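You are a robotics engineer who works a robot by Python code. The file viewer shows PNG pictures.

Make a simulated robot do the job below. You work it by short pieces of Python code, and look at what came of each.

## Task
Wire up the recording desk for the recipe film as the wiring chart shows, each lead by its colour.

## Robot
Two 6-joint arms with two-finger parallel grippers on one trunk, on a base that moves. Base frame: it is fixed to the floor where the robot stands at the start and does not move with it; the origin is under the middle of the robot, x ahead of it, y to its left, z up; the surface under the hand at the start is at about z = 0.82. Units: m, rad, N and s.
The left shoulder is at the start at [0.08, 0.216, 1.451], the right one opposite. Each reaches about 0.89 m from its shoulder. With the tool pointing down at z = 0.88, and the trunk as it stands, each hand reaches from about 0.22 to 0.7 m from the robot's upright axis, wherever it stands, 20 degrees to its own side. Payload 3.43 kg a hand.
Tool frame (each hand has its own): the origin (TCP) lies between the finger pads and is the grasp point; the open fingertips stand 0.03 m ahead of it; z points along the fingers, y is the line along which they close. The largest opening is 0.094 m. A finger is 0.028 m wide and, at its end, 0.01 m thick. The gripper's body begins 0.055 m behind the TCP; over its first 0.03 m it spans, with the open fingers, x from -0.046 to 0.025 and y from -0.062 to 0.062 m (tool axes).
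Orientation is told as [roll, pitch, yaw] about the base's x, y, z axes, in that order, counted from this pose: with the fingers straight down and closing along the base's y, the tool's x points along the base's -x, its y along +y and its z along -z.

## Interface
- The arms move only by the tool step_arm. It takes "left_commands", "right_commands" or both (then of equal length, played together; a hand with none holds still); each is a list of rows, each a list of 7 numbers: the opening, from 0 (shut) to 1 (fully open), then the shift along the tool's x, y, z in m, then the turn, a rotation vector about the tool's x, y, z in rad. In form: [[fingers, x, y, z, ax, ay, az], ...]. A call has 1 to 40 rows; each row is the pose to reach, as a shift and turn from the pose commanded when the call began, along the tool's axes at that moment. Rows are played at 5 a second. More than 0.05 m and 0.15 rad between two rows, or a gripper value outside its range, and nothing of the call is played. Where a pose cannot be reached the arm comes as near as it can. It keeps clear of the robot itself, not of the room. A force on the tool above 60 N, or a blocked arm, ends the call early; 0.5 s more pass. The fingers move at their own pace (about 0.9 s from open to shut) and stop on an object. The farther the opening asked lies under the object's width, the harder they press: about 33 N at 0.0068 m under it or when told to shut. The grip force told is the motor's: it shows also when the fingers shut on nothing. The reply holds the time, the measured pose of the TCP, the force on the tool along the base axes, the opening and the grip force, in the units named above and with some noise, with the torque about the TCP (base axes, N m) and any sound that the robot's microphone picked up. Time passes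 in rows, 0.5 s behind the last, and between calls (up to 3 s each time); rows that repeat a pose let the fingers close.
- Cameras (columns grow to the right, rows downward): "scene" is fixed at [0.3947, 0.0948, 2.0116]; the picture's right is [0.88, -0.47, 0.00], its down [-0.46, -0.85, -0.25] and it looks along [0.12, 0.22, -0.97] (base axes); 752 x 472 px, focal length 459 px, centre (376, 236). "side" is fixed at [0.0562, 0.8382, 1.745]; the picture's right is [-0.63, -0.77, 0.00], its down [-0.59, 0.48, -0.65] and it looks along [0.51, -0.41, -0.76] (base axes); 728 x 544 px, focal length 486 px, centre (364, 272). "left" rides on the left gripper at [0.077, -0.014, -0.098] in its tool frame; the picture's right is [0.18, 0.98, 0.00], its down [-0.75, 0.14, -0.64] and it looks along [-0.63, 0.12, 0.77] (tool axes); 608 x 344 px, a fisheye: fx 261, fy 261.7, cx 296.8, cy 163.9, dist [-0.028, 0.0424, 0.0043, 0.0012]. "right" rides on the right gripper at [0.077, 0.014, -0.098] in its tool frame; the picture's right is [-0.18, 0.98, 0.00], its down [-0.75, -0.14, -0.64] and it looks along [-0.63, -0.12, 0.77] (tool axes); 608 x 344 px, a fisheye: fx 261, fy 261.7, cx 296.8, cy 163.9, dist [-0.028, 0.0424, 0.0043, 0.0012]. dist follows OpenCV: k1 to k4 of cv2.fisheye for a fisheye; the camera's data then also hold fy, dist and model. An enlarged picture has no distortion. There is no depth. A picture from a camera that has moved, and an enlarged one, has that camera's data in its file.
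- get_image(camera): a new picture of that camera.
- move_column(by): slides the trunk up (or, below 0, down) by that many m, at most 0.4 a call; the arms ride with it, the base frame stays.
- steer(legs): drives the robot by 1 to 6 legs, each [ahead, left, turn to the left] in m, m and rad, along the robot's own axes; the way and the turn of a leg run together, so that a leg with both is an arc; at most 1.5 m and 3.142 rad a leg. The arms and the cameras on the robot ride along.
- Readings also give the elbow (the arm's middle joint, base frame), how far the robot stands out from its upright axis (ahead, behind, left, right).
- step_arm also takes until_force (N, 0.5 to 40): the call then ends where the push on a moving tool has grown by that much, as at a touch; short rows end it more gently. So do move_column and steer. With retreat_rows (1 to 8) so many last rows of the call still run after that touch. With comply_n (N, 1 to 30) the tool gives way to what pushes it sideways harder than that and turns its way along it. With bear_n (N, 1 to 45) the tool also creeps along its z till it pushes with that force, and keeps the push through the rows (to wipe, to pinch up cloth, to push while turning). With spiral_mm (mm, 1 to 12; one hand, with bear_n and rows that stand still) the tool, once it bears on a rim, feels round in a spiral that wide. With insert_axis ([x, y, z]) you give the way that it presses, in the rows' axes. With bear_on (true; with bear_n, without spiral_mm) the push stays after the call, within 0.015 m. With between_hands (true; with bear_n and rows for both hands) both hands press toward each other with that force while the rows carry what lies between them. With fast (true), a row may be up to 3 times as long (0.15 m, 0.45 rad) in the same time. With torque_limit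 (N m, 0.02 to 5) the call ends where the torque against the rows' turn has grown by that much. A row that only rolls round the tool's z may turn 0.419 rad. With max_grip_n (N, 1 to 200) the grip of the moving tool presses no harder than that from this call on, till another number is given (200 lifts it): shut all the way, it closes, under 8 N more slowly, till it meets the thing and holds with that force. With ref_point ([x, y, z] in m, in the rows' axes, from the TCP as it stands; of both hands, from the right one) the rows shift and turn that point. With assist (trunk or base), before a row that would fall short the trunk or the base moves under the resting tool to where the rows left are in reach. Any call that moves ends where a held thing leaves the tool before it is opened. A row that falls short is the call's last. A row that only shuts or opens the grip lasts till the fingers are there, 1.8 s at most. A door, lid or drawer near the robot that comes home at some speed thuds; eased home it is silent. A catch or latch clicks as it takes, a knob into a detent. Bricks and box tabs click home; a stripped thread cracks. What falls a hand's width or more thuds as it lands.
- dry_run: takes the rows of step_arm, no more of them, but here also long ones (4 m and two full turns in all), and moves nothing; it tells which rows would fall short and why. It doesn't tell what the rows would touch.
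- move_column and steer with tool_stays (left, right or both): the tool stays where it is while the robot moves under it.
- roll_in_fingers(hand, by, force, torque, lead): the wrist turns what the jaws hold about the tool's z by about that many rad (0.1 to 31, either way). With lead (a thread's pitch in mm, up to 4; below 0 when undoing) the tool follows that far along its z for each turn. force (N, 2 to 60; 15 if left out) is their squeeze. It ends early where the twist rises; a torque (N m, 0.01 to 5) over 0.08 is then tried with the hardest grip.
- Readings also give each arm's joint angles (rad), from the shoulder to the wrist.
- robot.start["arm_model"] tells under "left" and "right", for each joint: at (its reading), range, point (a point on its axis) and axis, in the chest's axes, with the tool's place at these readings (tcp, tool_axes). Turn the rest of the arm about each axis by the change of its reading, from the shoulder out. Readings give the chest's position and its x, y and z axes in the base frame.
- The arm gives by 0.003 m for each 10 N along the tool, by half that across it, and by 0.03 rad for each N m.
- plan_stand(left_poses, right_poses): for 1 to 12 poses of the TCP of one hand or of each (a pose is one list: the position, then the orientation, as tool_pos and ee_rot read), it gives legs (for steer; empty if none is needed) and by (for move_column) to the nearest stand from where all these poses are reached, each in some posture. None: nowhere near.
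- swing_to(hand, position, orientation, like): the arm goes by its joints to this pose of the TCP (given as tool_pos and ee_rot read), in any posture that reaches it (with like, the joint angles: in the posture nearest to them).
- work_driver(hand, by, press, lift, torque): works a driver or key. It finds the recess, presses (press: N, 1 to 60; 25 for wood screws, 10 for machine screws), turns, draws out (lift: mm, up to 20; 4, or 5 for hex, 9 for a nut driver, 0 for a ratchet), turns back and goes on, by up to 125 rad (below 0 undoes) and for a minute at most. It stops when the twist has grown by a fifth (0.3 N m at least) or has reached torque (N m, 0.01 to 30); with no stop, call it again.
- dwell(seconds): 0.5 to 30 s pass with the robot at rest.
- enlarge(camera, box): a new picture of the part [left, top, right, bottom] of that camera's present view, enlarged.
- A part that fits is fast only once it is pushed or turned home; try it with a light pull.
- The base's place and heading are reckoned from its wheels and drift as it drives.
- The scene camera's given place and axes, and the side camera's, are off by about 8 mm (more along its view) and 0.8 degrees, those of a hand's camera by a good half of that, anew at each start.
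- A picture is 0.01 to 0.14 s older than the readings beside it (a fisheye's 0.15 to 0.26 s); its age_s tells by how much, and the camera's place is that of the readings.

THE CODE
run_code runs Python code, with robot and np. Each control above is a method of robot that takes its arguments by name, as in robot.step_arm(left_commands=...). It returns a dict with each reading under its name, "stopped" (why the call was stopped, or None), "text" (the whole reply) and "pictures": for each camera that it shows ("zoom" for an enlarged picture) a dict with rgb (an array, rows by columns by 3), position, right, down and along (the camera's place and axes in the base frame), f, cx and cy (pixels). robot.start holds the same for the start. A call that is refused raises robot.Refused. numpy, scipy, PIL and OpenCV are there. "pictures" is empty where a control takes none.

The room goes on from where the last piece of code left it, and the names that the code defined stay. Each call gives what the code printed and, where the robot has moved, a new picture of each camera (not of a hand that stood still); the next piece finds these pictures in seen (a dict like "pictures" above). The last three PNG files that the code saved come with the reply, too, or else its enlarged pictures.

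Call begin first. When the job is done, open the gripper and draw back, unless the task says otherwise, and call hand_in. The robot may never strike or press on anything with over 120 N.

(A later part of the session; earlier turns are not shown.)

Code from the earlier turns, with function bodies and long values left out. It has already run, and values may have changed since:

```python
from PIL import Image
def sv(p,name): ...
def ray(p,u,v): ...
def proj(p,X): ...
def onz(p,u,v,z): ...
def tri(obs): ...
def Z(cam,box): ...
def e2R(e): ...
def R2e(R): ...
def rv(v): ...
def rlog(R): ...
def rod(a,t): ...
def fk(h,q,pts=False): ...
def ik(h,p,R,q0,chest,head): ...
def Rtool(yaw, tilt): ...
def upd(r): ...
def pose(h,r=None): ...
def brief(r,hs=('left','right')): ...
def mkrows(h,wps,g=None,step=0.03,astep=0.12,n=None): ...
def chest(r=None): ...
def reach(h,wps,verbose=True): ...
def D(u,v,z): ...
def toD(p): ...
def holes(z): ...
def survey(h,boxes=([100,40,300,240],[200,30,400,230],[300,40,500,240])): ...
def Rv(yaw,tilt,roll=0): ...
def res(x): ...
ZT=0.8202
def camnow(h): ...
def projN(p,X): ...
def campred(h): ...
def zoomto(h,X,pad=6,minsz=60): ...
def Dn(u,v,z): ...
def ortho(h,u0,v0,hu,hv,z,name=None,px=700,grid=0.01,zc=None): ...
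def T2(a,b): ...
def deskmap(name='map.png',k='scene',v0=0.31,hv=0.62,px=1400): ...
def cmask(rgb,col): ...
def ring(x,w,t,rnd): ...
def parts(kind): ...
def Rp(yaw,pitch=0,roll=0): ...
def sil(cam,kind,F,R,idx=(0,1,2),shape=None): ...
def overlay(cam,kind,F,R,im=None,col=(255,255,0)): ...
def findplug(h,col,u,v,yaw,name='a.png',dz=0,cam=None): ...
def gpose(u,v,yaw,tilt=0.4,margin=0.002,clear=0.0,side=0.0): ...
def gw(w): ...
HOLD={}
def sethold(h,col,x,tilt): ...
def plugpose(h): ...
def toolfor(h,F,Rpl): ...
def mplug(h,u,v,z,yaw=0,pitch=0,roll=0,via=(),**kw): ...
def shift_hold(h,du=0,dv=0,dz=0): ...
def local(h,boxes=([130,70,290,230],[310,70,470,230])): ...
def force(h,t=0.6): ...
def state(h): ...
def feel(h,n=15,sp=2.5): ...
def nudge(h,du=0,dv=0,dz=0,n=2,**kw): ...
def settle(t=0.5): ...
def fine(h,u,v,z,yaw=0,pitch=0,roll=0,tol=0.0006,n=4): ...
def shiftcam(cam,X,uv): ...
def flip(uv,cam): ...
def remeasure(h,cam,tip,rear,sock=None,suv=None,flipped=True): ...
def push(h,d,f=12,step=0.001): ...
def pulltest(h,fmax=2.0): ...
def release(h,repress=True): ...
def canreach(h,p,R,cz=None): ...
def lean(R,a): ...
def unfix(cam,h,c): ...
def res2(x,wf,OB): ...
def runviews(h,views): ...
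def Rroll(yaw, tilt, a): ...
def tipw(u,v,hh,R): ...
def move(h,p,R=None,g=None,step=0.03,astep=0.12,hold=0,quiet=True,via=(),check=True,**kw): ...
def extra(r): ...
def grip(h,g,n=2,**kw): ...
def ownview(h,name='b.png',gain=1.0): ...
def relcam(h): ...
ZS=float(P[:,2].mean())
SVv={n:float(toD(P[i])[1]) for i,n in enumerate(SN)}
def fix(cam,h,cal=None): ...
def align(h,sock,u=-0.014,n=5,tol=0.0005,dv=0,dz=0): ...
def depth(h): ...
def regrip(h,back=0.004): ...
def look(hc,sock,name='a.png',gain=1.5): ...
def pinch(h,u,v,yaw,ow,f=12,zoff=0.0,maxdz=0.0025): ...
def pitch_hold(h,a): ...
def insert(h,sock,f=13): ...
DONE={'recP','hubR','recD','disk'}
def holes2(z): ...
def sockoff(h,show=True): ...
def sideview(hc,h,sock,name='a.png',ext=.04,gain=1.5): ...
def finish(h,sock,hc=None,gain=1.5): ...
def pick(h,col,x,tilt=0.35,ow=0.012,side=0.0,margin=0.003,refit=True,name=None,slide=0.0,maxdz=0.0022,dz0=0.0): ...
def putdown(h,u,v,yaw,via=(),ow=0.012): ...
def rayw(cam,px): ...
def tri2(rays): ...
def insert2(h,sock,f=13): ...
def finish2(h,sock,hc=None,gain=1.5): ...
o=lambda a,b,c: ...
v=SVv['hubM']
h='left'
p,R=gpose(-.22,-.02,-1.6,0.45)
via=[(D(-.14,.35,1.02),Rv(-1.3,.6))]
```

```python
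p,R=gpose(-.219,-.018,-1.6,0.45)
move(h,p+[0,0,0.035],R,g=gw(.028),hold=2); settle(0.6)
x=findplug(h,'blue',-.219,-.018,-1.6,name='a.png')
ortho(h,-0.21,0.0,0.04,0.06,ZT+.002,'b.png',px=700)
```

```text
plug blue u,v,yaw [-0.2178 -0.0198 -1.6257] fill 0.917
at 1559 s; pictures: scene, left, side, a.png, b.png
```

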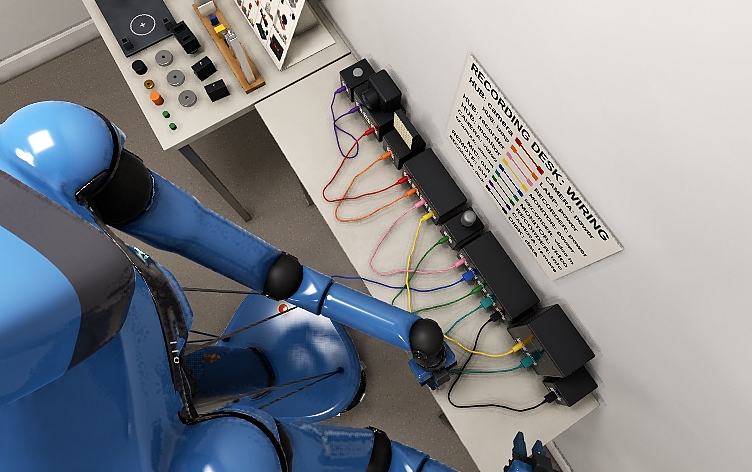

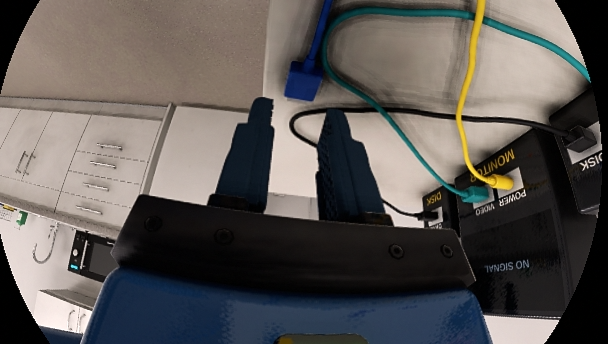

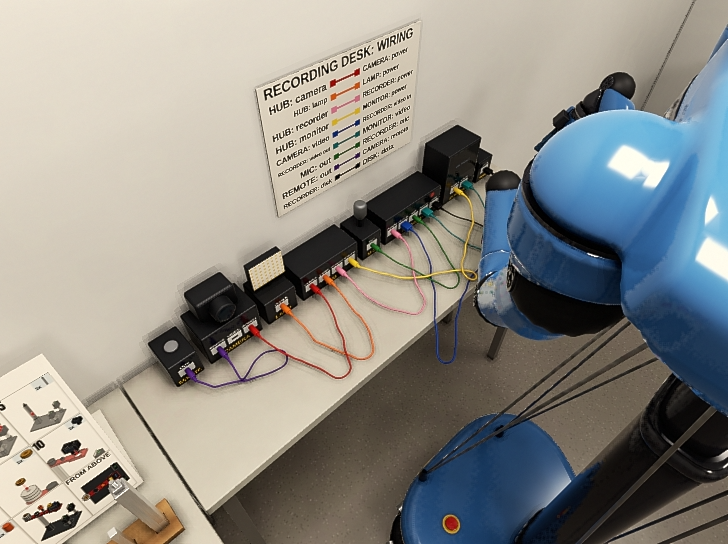

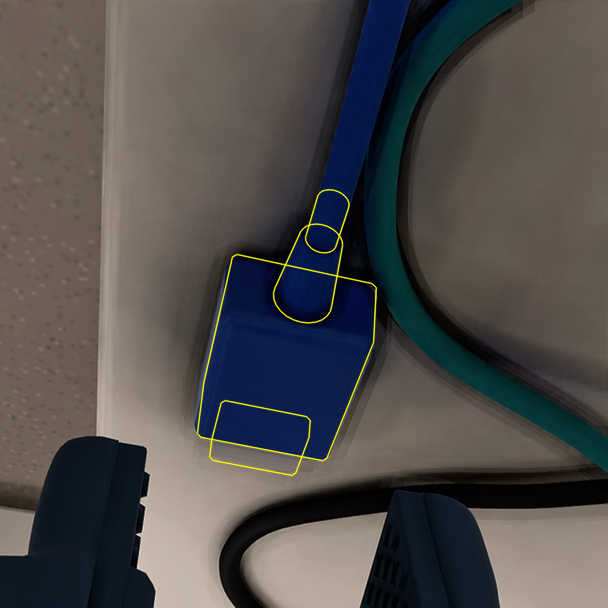

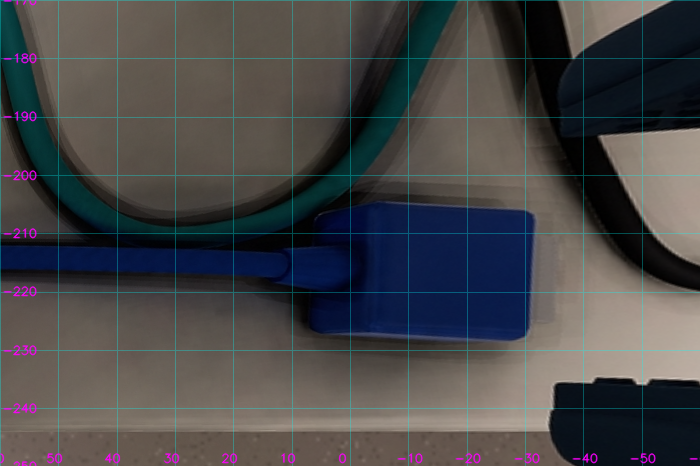

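```python
tilt=0.45
p,R=gpose(*x,tilt,margin=0.003); Q=Rp(x[2])
move(h,o(.019,0,.018),R,g=gw(.028),step=0.01,hold=2)
r=move(h,o(.019,0,.005),R,step=0.004,until_force=3.5); assert not r['stopped']
r=move(h,o(.019,0,-.004),R,step=0.0015,until_force=2.8); dz=r[h+'_tool_pos'][2]-p[2]; print('dz',dz); assert dz<0.0022
move(h,o(.019,0,dz+.0015),R,step=0.002)
r=move(h,o(0,0,dz+.0015),R,step=0.002,until_force=4); print(r['stopped']); settle(0.5)
sv(Z(h,[220,40,400,200]),'b.png'); print(force(h), Q.T@(pose(h)[0]-p))
```

```text
dz -0.0002854477810819711
None
[ 0.9841 -0.2674  0.5   ] [ 0.002  -0.0009  0.0025]
at 1567 s; pictures: scene, left, side, b.png
```

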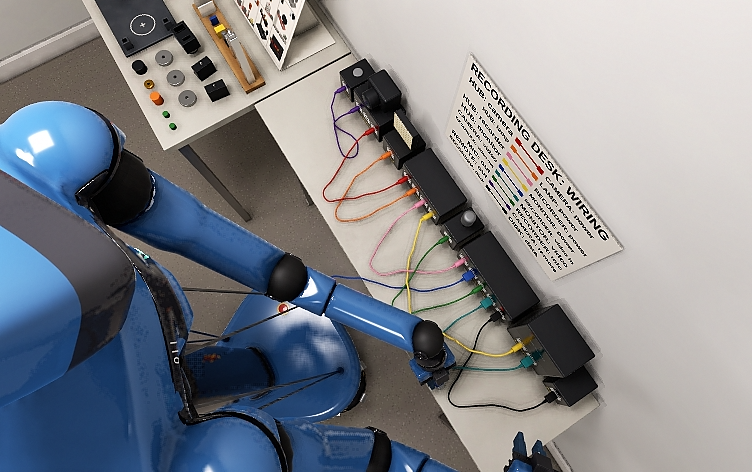

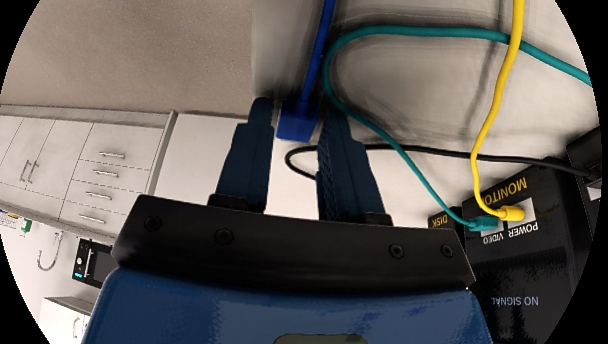

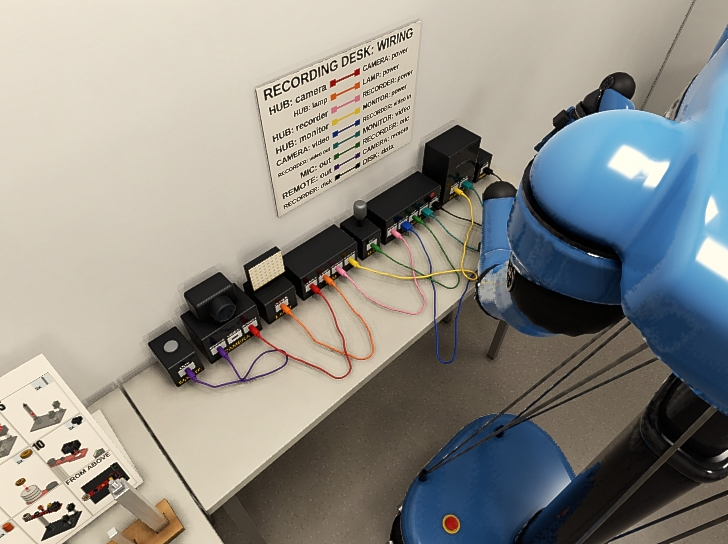

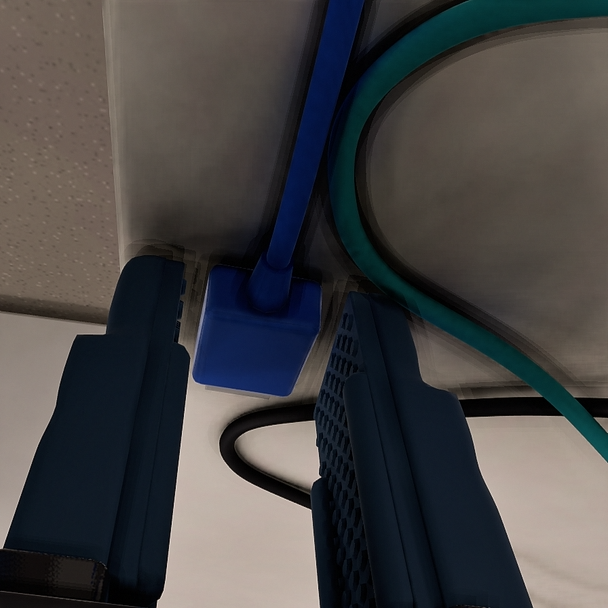

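```python
move(h,o(-.0015,0,dz+.0015),R,step=0.002)
r=move(h,o(-.0015,0,-.004),R,step=0.0015,until_force=2.8); dz=r[h+'_tool_pos'][2]-p[2]; print('dz',dz); assert dz<0.0022
r=grip(h,0.0,3,max_grip_n=200); assert abs(r[h+'_width']-0.0192)<0.0022
sethold(h,'blue',x,tilt)
H=HOLD[h]; H['F']=H['F']+H['R']@[0,0,(-0.0138*np.sin(tilt)-0.0302*np.cos(tilt)+0.0055)-(H['R'].T@H['F'])[2]]
z0=ZT+.0055
wp=[(-.225,-.02,z0+.004,-1.62),(-.265,-.01,z0+.006,-1.5),(-.285,0.02,z0+.02,-1.4),(-.28,.12,.90,-1.2),(-.25,.30,.97,-0.9),(-.18,.50,.99,-0.3),(-.10,.64,.97,0),(-.06,SVv['camV'],.90,0),(-.04,SVv['camV'],ZS+.008,0)]
for i in range(2,len(wp)+1): print(i,np.round(reach(h,[toolfor(h,D(*w[:3]),Rp(*w[3:])) for w in wp[:i]])[0],4))
r=mplug(h,*wp[2],via=wp[:2],step=0.005,astep=0.05); settle(0.5)
ownview(h,'b.png',2.0)
```

```text
dz 0.0015145522189180527
  grip w=0.0199 f=33
hold [-0.0163  0.      0.0395]
2 [0.     0.7923]
3 [0.    0.717]
4 [0.     0.5005]
5 [0.     0.1586]
6 [0.     0.0794]
7 [0.     0.0794]
8 [0.     0.0794]
9 [0.     0.0794]
  !! left hand out of reach, approached as far as the arm can: row 8 (row 8: the arm would meet the robot's body; short by 0.007 m and 0.017 rad)
at 1573 s; pictures: scene, left, side, b.png
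```

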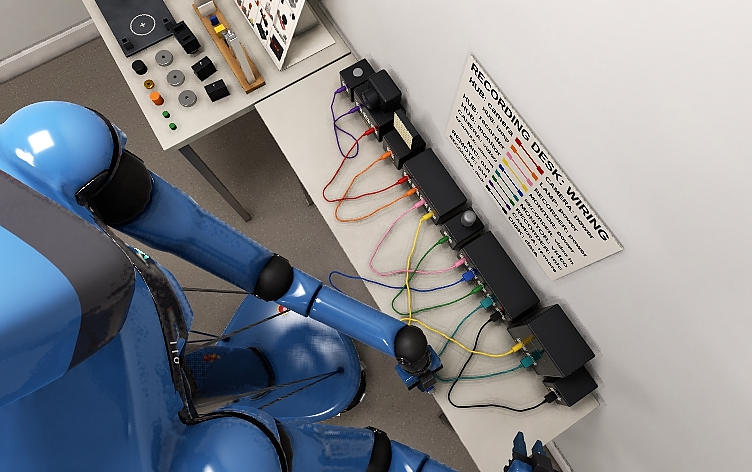

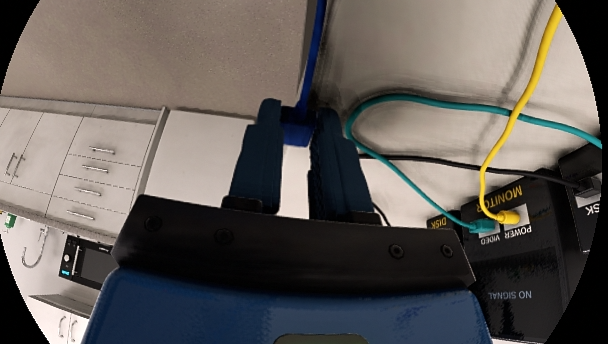

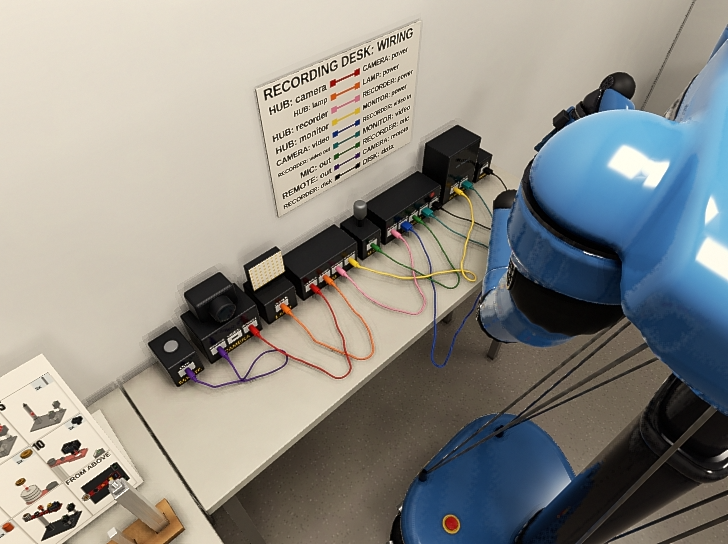

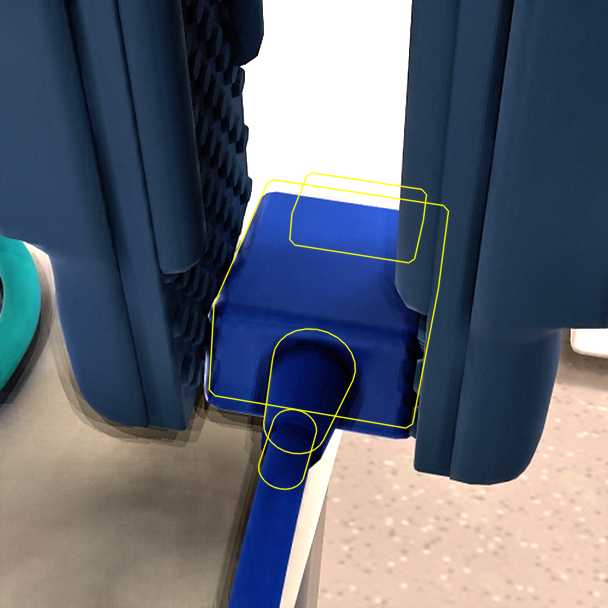

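```python
print(toD(plugpose(h)[0]))
sv(Z('side',[420,230,520,380]),'a.png')
sv(Z('right',[420,0,608,130]),'b.png')
def dry(h,wps,step=0.05,astep=0.2):
    rows=mkrows(h,wps,None,step,astep); r=robot.dry_run(**{h+'_commands':rows}); print(len(rows),r['text'][:700])
wp=[(-.235,0.0,.86,-1.5),(-.235,.12,.92,-1.3),(-.22,.30,.97,-0.9),(-.17,.50,.99,-0.3),(-.10,.64,.97,0),(-.06,SVv['camV'],.90,0),(-.04,SVv['camV'],ZS+.008,0)]
dry(h,[toolfor(h,D(*w[:3]),Rp(*w[3:])) for w in wp])
```

```text
[-0.2453 -0.0158  0.8305]
18 every row is in reach
at 1573 s; pictures: scene, side, a.png, b.png
```

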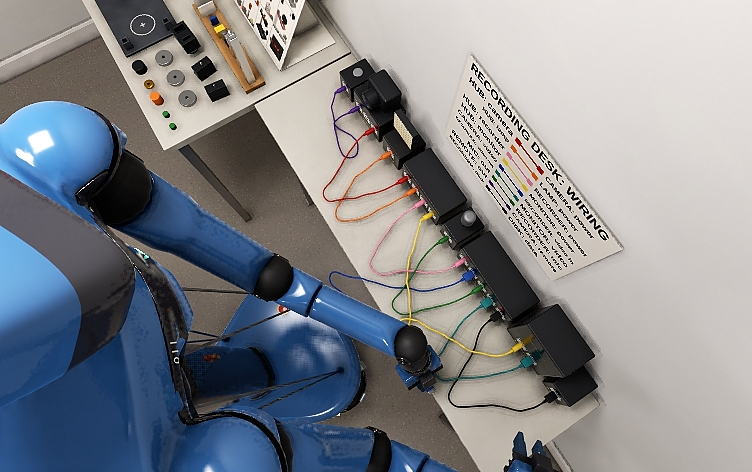

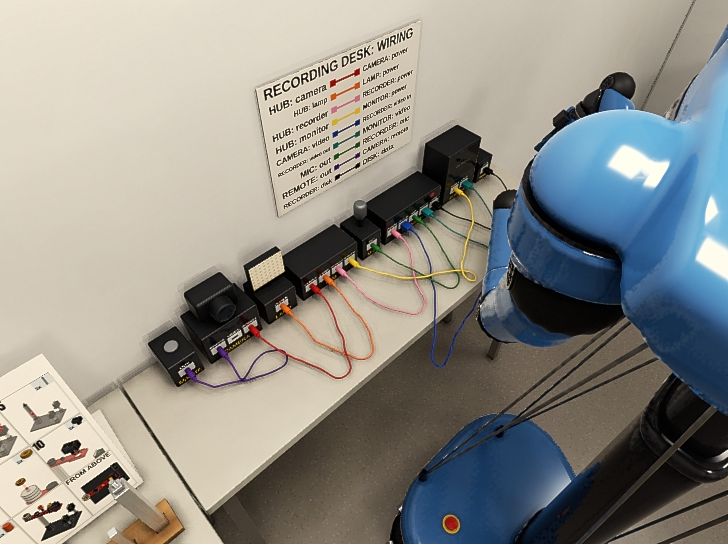

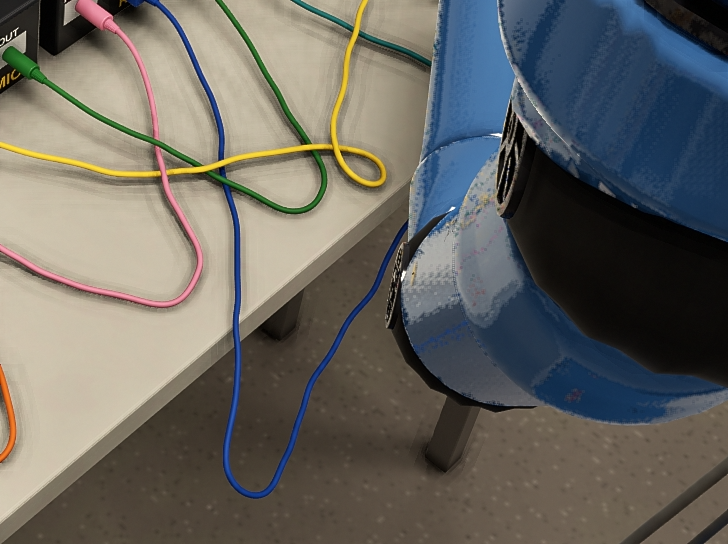

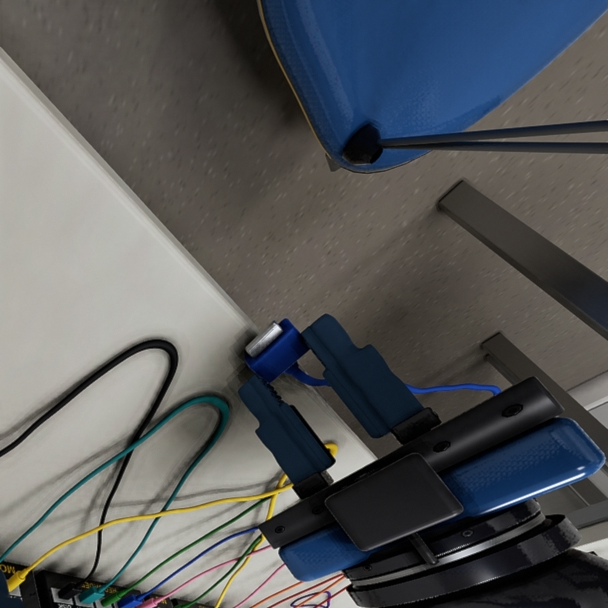

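```python
wp=[(-.24,0.0,.87,-1.5,0),(-.24,.10,1.0,-1.3,0.15),(-.22,.25,1.12,-0.9,0.35),(-.19,.42,1.14,-0.4,0.4)]
W=[toolfor(h,D(*w[:3]),Rp(*w[3:])) for w in wp]
print(reach(h,W)[0]); dry(h,W)
```

```text
(np.float64(0.13617485353726178), np.float64(0.0))
13 left hand would fall short: row 9, 10, 11, 12, 13 (row 9: joint 3 at its end (1 is at the shoulder); short by 0.019 m and 0.052 rad; no clear posture reaches the last pose from here; it does with the base -0.1 m ahead and 0.0 to the left; with assist the robot looks for a place from which the rows are in reach)
at 1573 s; pictures: scene, side
```

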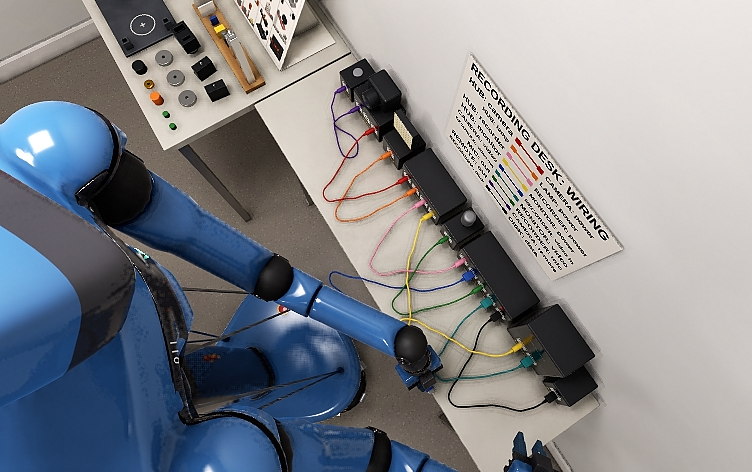

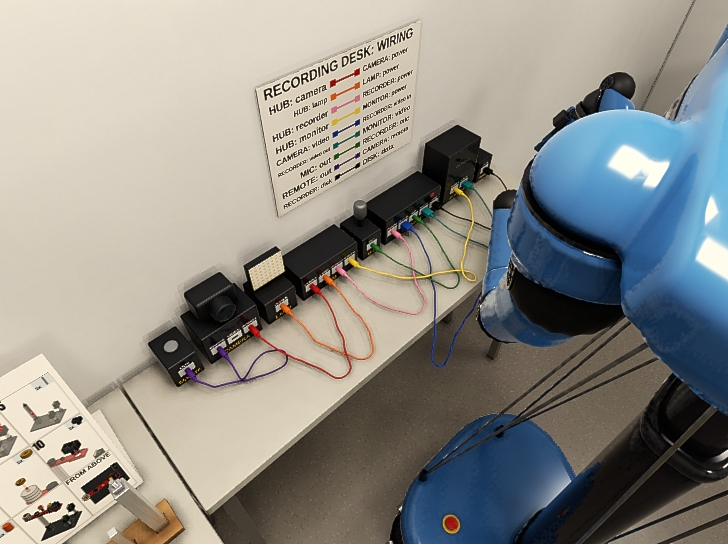

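```python
for wp in ([(-.24,0.0,.87,-1.5,0),(-.225,.10,1.0,-1.3,0.1),(-.16,.22,1.08,-0.9,0.2),(-.11,.36,1.10,-0.5,0.25),(-.09,.52,1.08,-0.2,0.2)],
           [(-.24,0.0,.87,-1.5,0),(-.225,.10,.98,-1.3,0.1),(-.18,.22,1.03,-1.0,0.1),(-.14,.36,1.05,-0.6,0.15),(-.12,.52,1.04,-0.2,0.1)]):
    W=[toolfor(h,D(*w[:3]),Rp(*w[3:])) for w in wp]
    print(reach(h,W)[0]); dry(h,W)
```

```text
(np.float64(1.5006253287597918e-05), np.float64(0.08903604041896607))
15 every row is in reach
(np.float64(2.2742721453664157e-05), np.float64(0.10616155595080468))
13 every row is in reach
at 1573 s; pictures: scene, side
```

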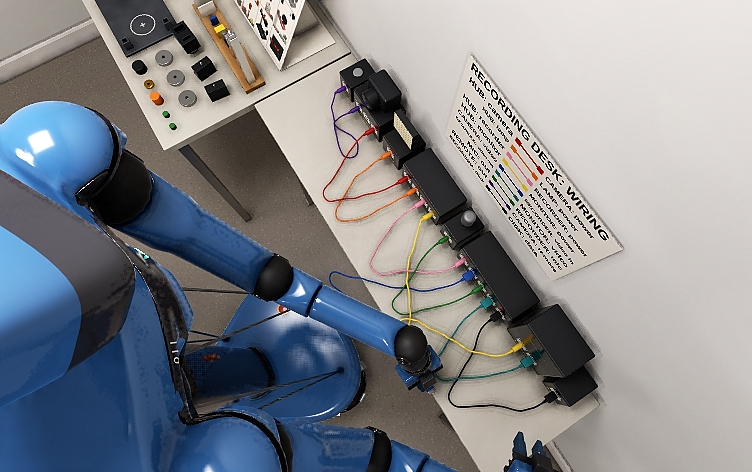

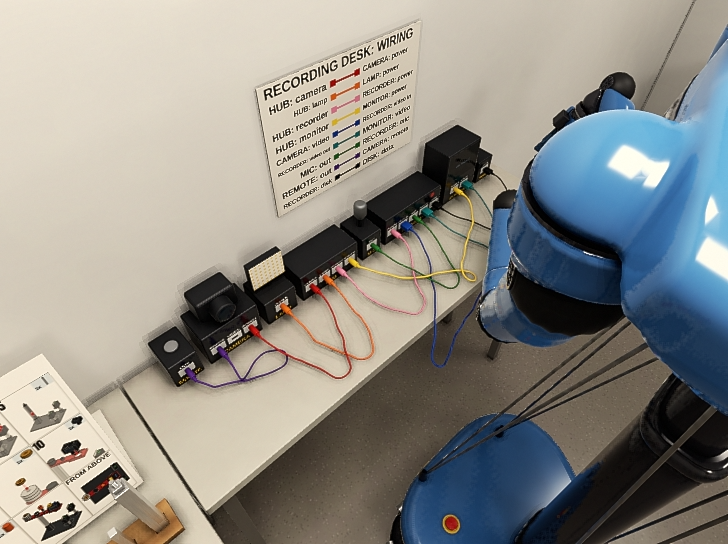

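```python
wp=[(-.24,0.0,.87,-1.5,0),(-.225,.10,1.0,-1.3,0.1),(-.16,.22,1.08,-0.9,0.2),(-.11,.36,1.10,-0.5,0.25),(-.09,.52,1.08,-0.2,0.2)]
r=mplug(h,*wp[2],via=wp[:2],step=0.012,astep=0.06); print(r['stopped'],force(h))
r=mplug(h,*wp[4],via=wp[3:4],step=0.012,astep=0.06); print(r['stopped'],force(h)); settle(0.6)
sv(Z('side',[300,200,520,400]),'a.png')
```

```text
None [-0.433  -0.4717 -0.7   ]
None [ 0.1133  0.1927 -0.2   ]
at 1587 s; pictures: scene, left, side, a.png
```

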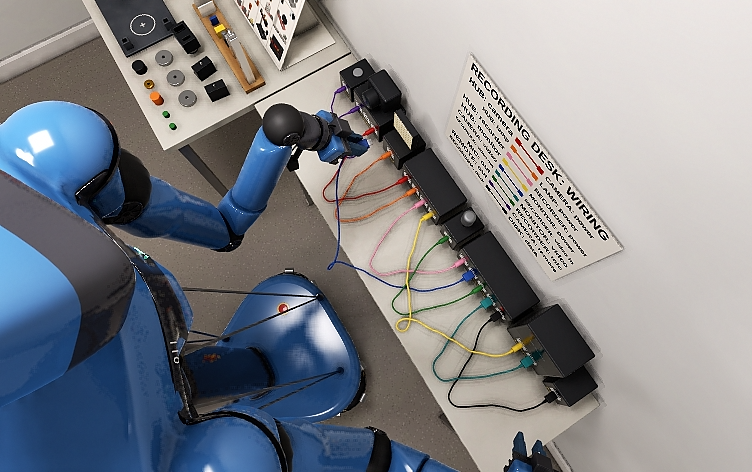

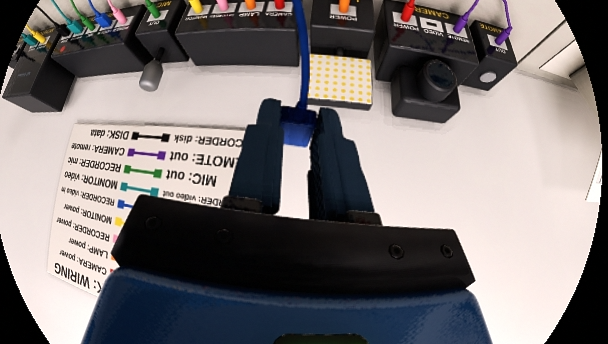

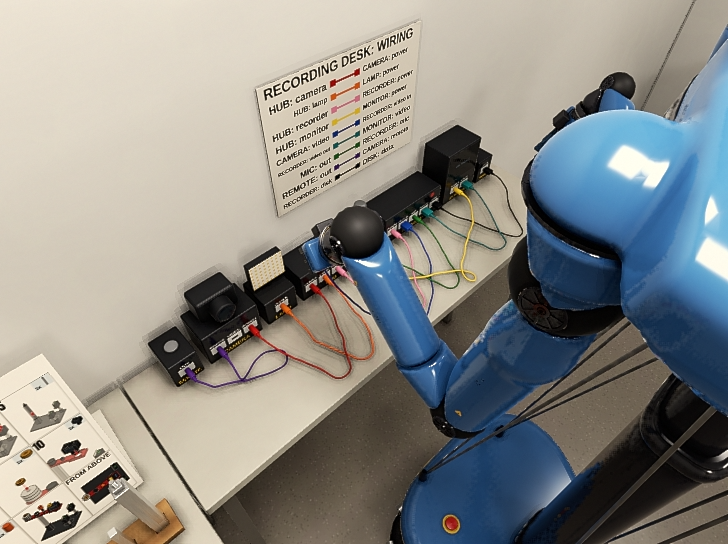

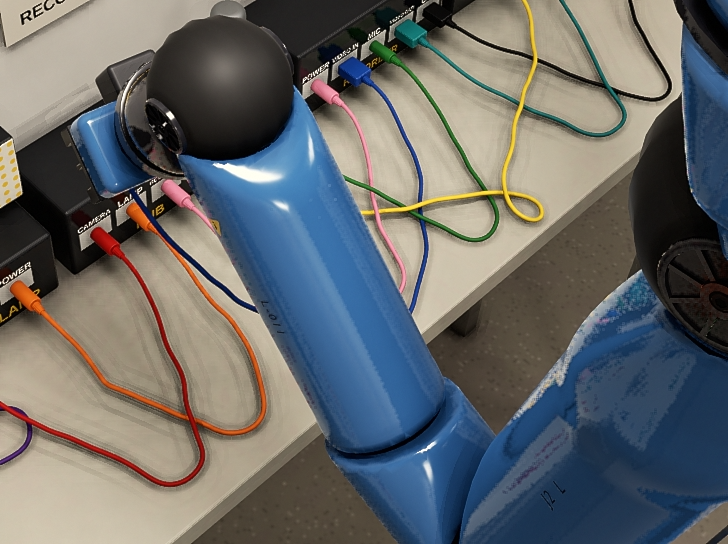

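```python
v=SVv['camV']
r=mplug(h,-.085,.66,1.0,0,0.05,step=0.008,astep=0.05,until_force=3.5); print(r['stopped'],force(h))
r=mplug(h,-.045,v,ZS+.01,0,via=[(-.07,v,.92,0)],step=0.008,astep=0.05,until_force=3.5); print(r['stopped'],force(h)); settle(0.6)
sv(Z('scene',[300,90,500,320]),'a.png'); ownview(h,'b.png',2.0)
```

```text
None [ 0.5124  0.1656 -0.2   ]
None [-0.2518  0.7188  0.4   ]
at 1602 s; pictures: scene, left, side, a.png, b.png
```

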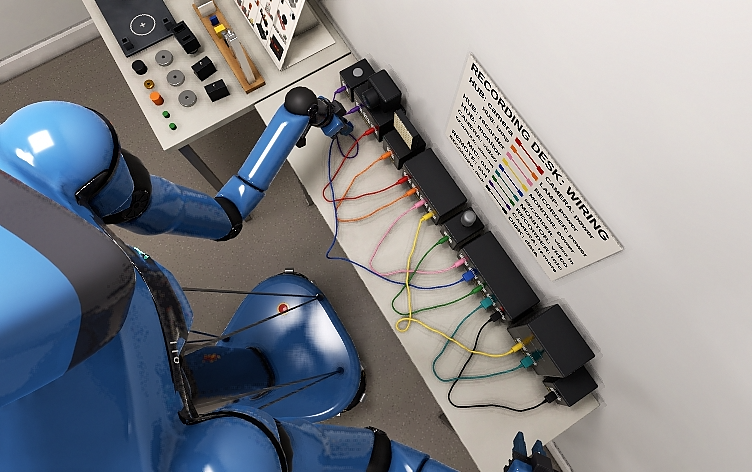

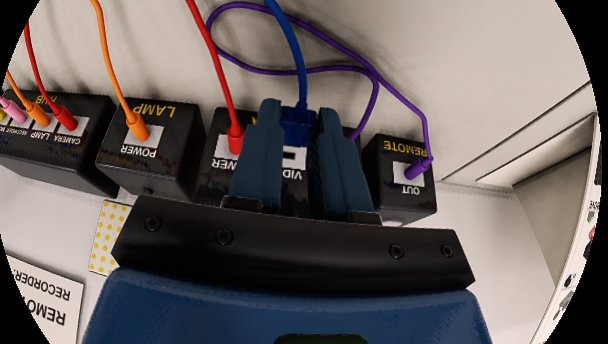

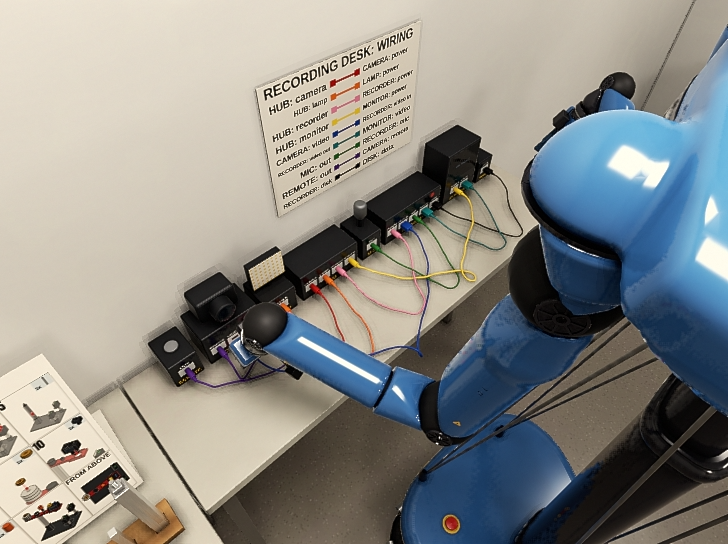

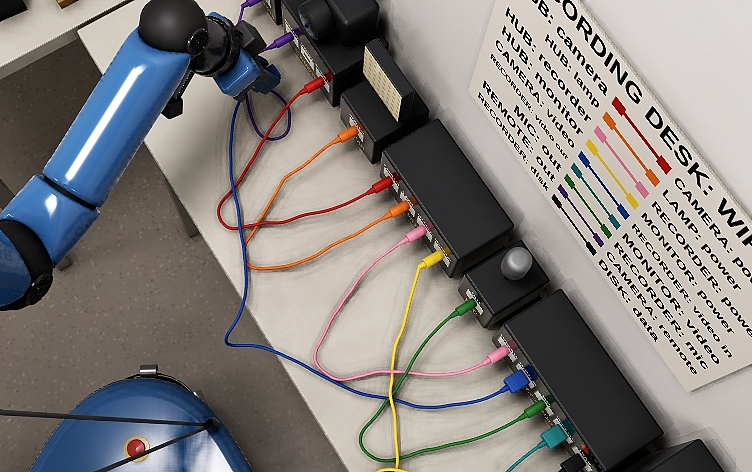

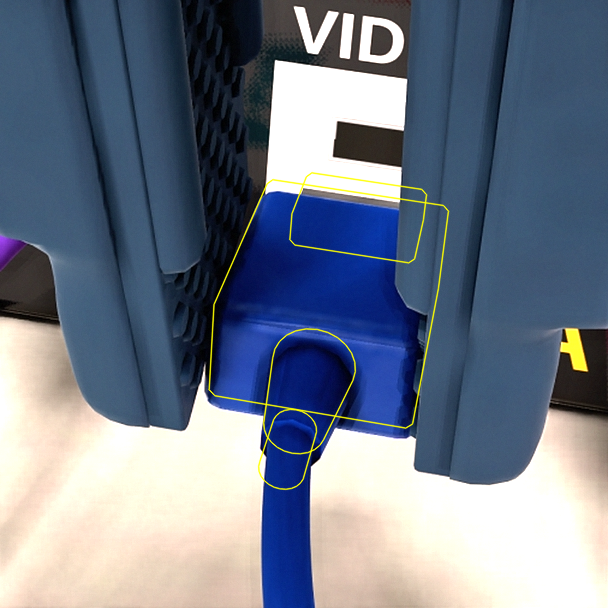

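```python
tgt=(D(-.095,v-.165,.94),Rv(1.25,.7)); via=[(D(-.13,.05,1.03),Rv(0.9,.6)),(D(-.11,v-.25,1.0),Rv(1.25,.7))]
print(reach('right',via+[tgt])[0])
move('right',*tgt,via=via,g=1.0,step=0.025,astep=0.1)
shift_hold(h,-0.001,0,-0.0006)
align(h,'camV',u=-0.016,n=3)
ownview(h,'b.png',1.6); sideview('right',h,'camV','c.png',ext=.03)
```

```text
(np.float64(1.4765170033920243e-05), np.float64(0.02084862587593217))
  no holes
  align err [ 0.1 -0.3  0.4]
  anchored on camV
  px/mm 6.9
at 1612 s; pictures: scene, right, left, side, b.png, c.png
```

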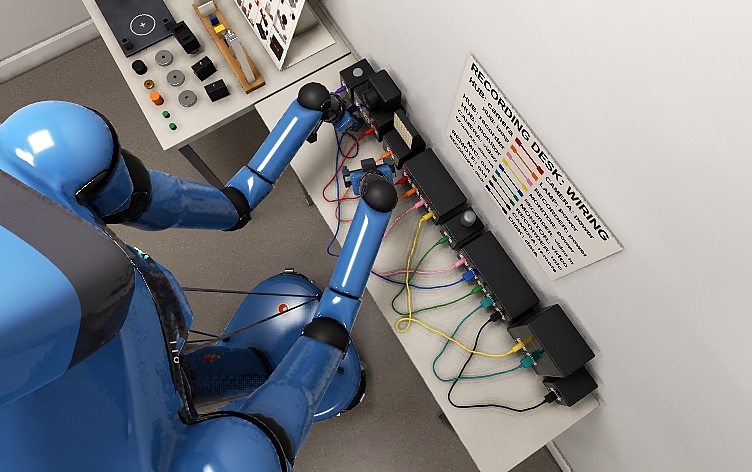

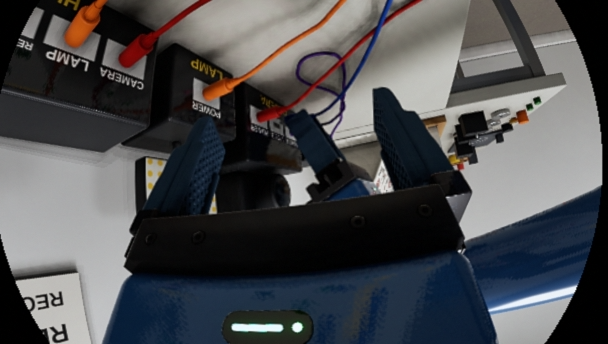

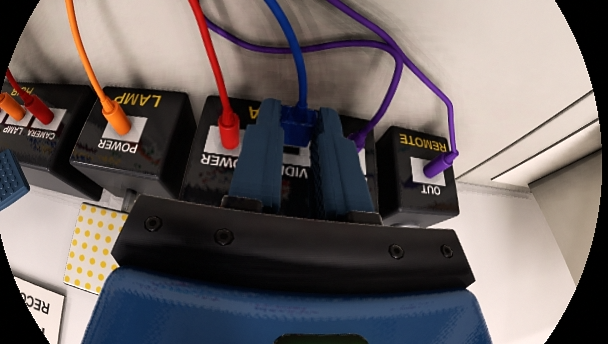

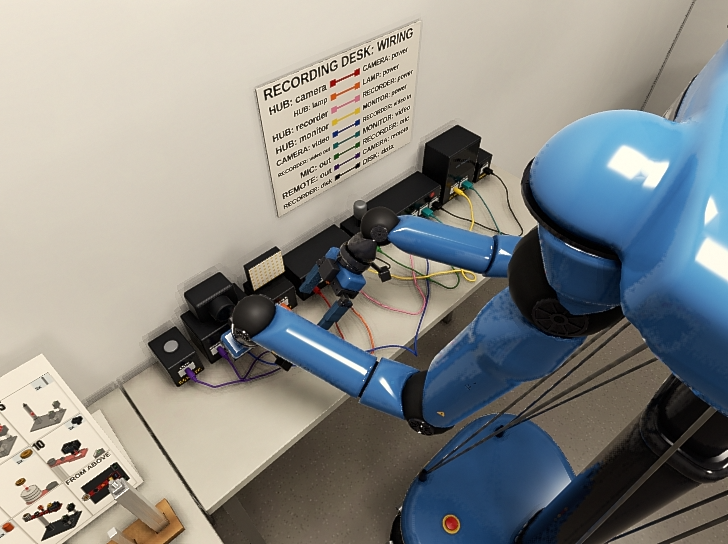

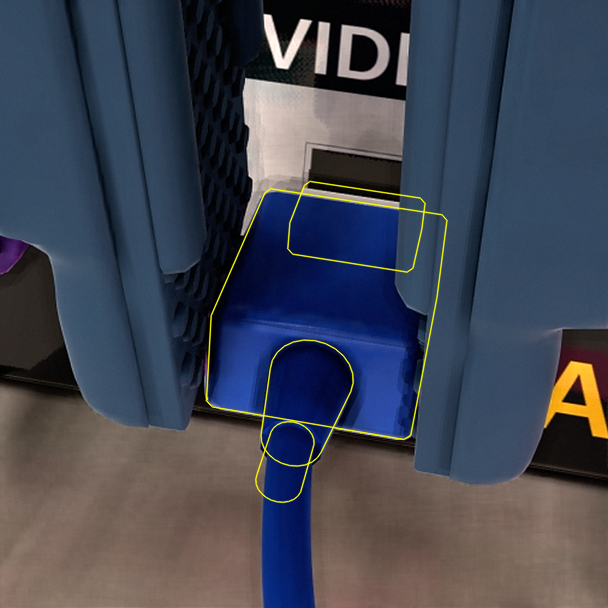

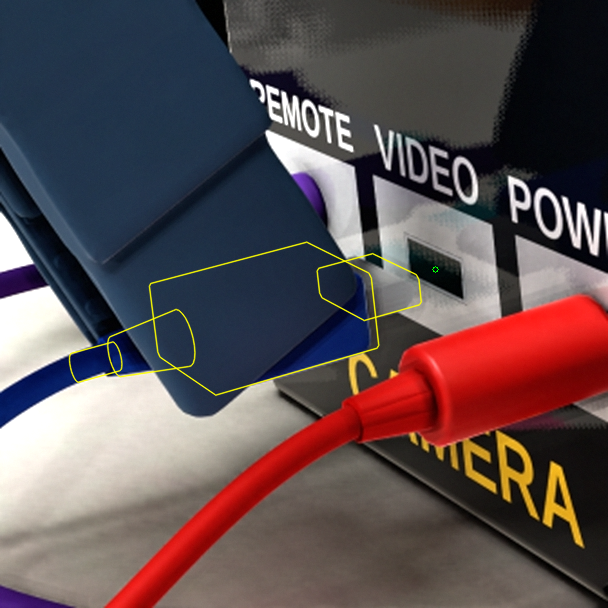

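```python
finish2(h,'camV','right')
```

```text
plug u=-7.0 mm F [-4.6  0.6  1.5] w 0.0199
  >> heard: snap
  >> stopped in row 15 (left hand): the force on the tool changed by as much as was asked; the commanded pose now l
  plug u=1.1 mm F [-5.3  0.3  1.9] w 0.0199
snap True
  plug [  1.1 683.7 860.1] F [-4.6  0.4  1.6] w 0.0199
  pull: F [3.4 1.4 2.6] moved mm -0.7
holds True
  grip w=0.0275 f=0
at 1631 s; pictures: scene, left, side, a.png
```

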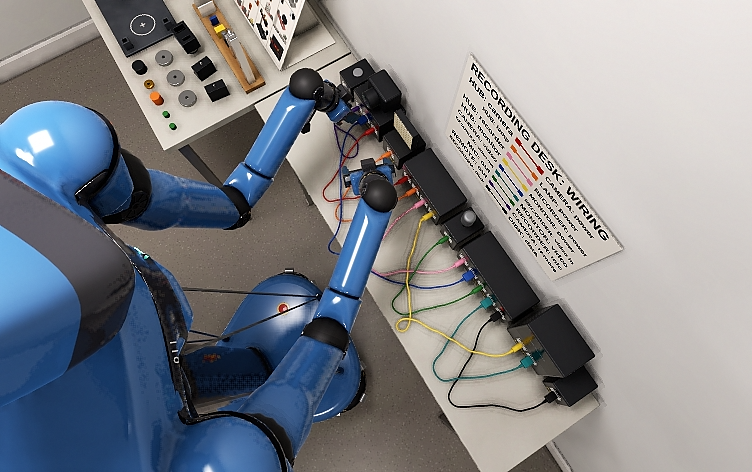

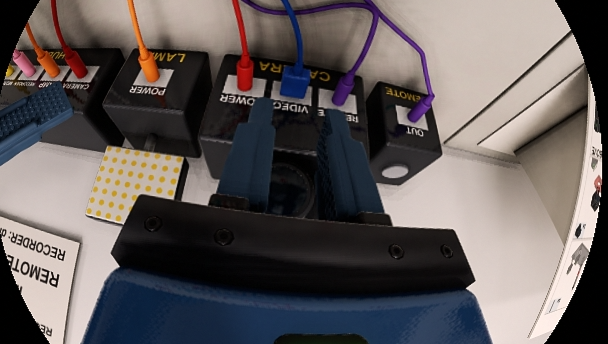

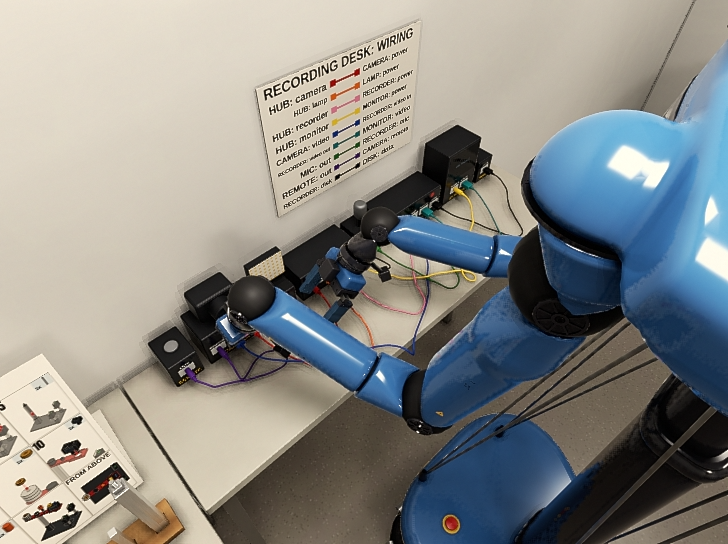

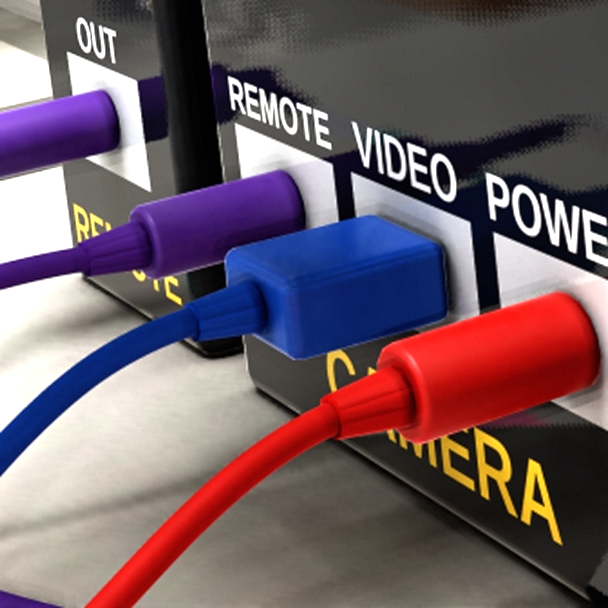

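```python
move('left',D(-.17,.74,1.02),Rv(0.1,.5),g=1.0,step=0.02)
print(sorted(DONE),len(DONE))
ims=[]
def shot(hc,vs):
    settle(0.6)
    cam=zoomto(hc,[D(a,b,ZS+c) for a in(-.04,.005) for b in vs for c in(-.02,.025)],minsz=60)
    ims.append(np.clip(cam['rgb']*1.4,0,255).astype(np.uint8)[::-1,::-1])
for vh,vs in [(.40,(.54,.58)),(.25,(.34,.49)),(.05,(.15,.29)),(-.07,(.03,.14))]:
    move('right',D(-.10,vh,.95),Rv(1.2,.7),step=0.02,hold=1); shot('right',vs)
print([i.shape for i in ims])
Image.fromarray(np.vstack([np.hstack(ims[:2]),np.hstack(ims[2:])])).save('a.png')
sv(Z('side',[245,10,435,220]),'b.png')
```

```text
['camP', 'camR', 'camV', 'disk', 'hubC', 'hubL', 'hubM', 'hubR', 'lamp', 'mic', 'monP', 'monV', 'recD', 'recM', 'recP', 'recVI', 'recVO', 'remote'] 18
[(608, 608, 3), (608, 608, 3), (608, 608, 3), (608, 608, 3)]
at 1643 s; pictures: scene, right, left, side, a.png, b.png
```

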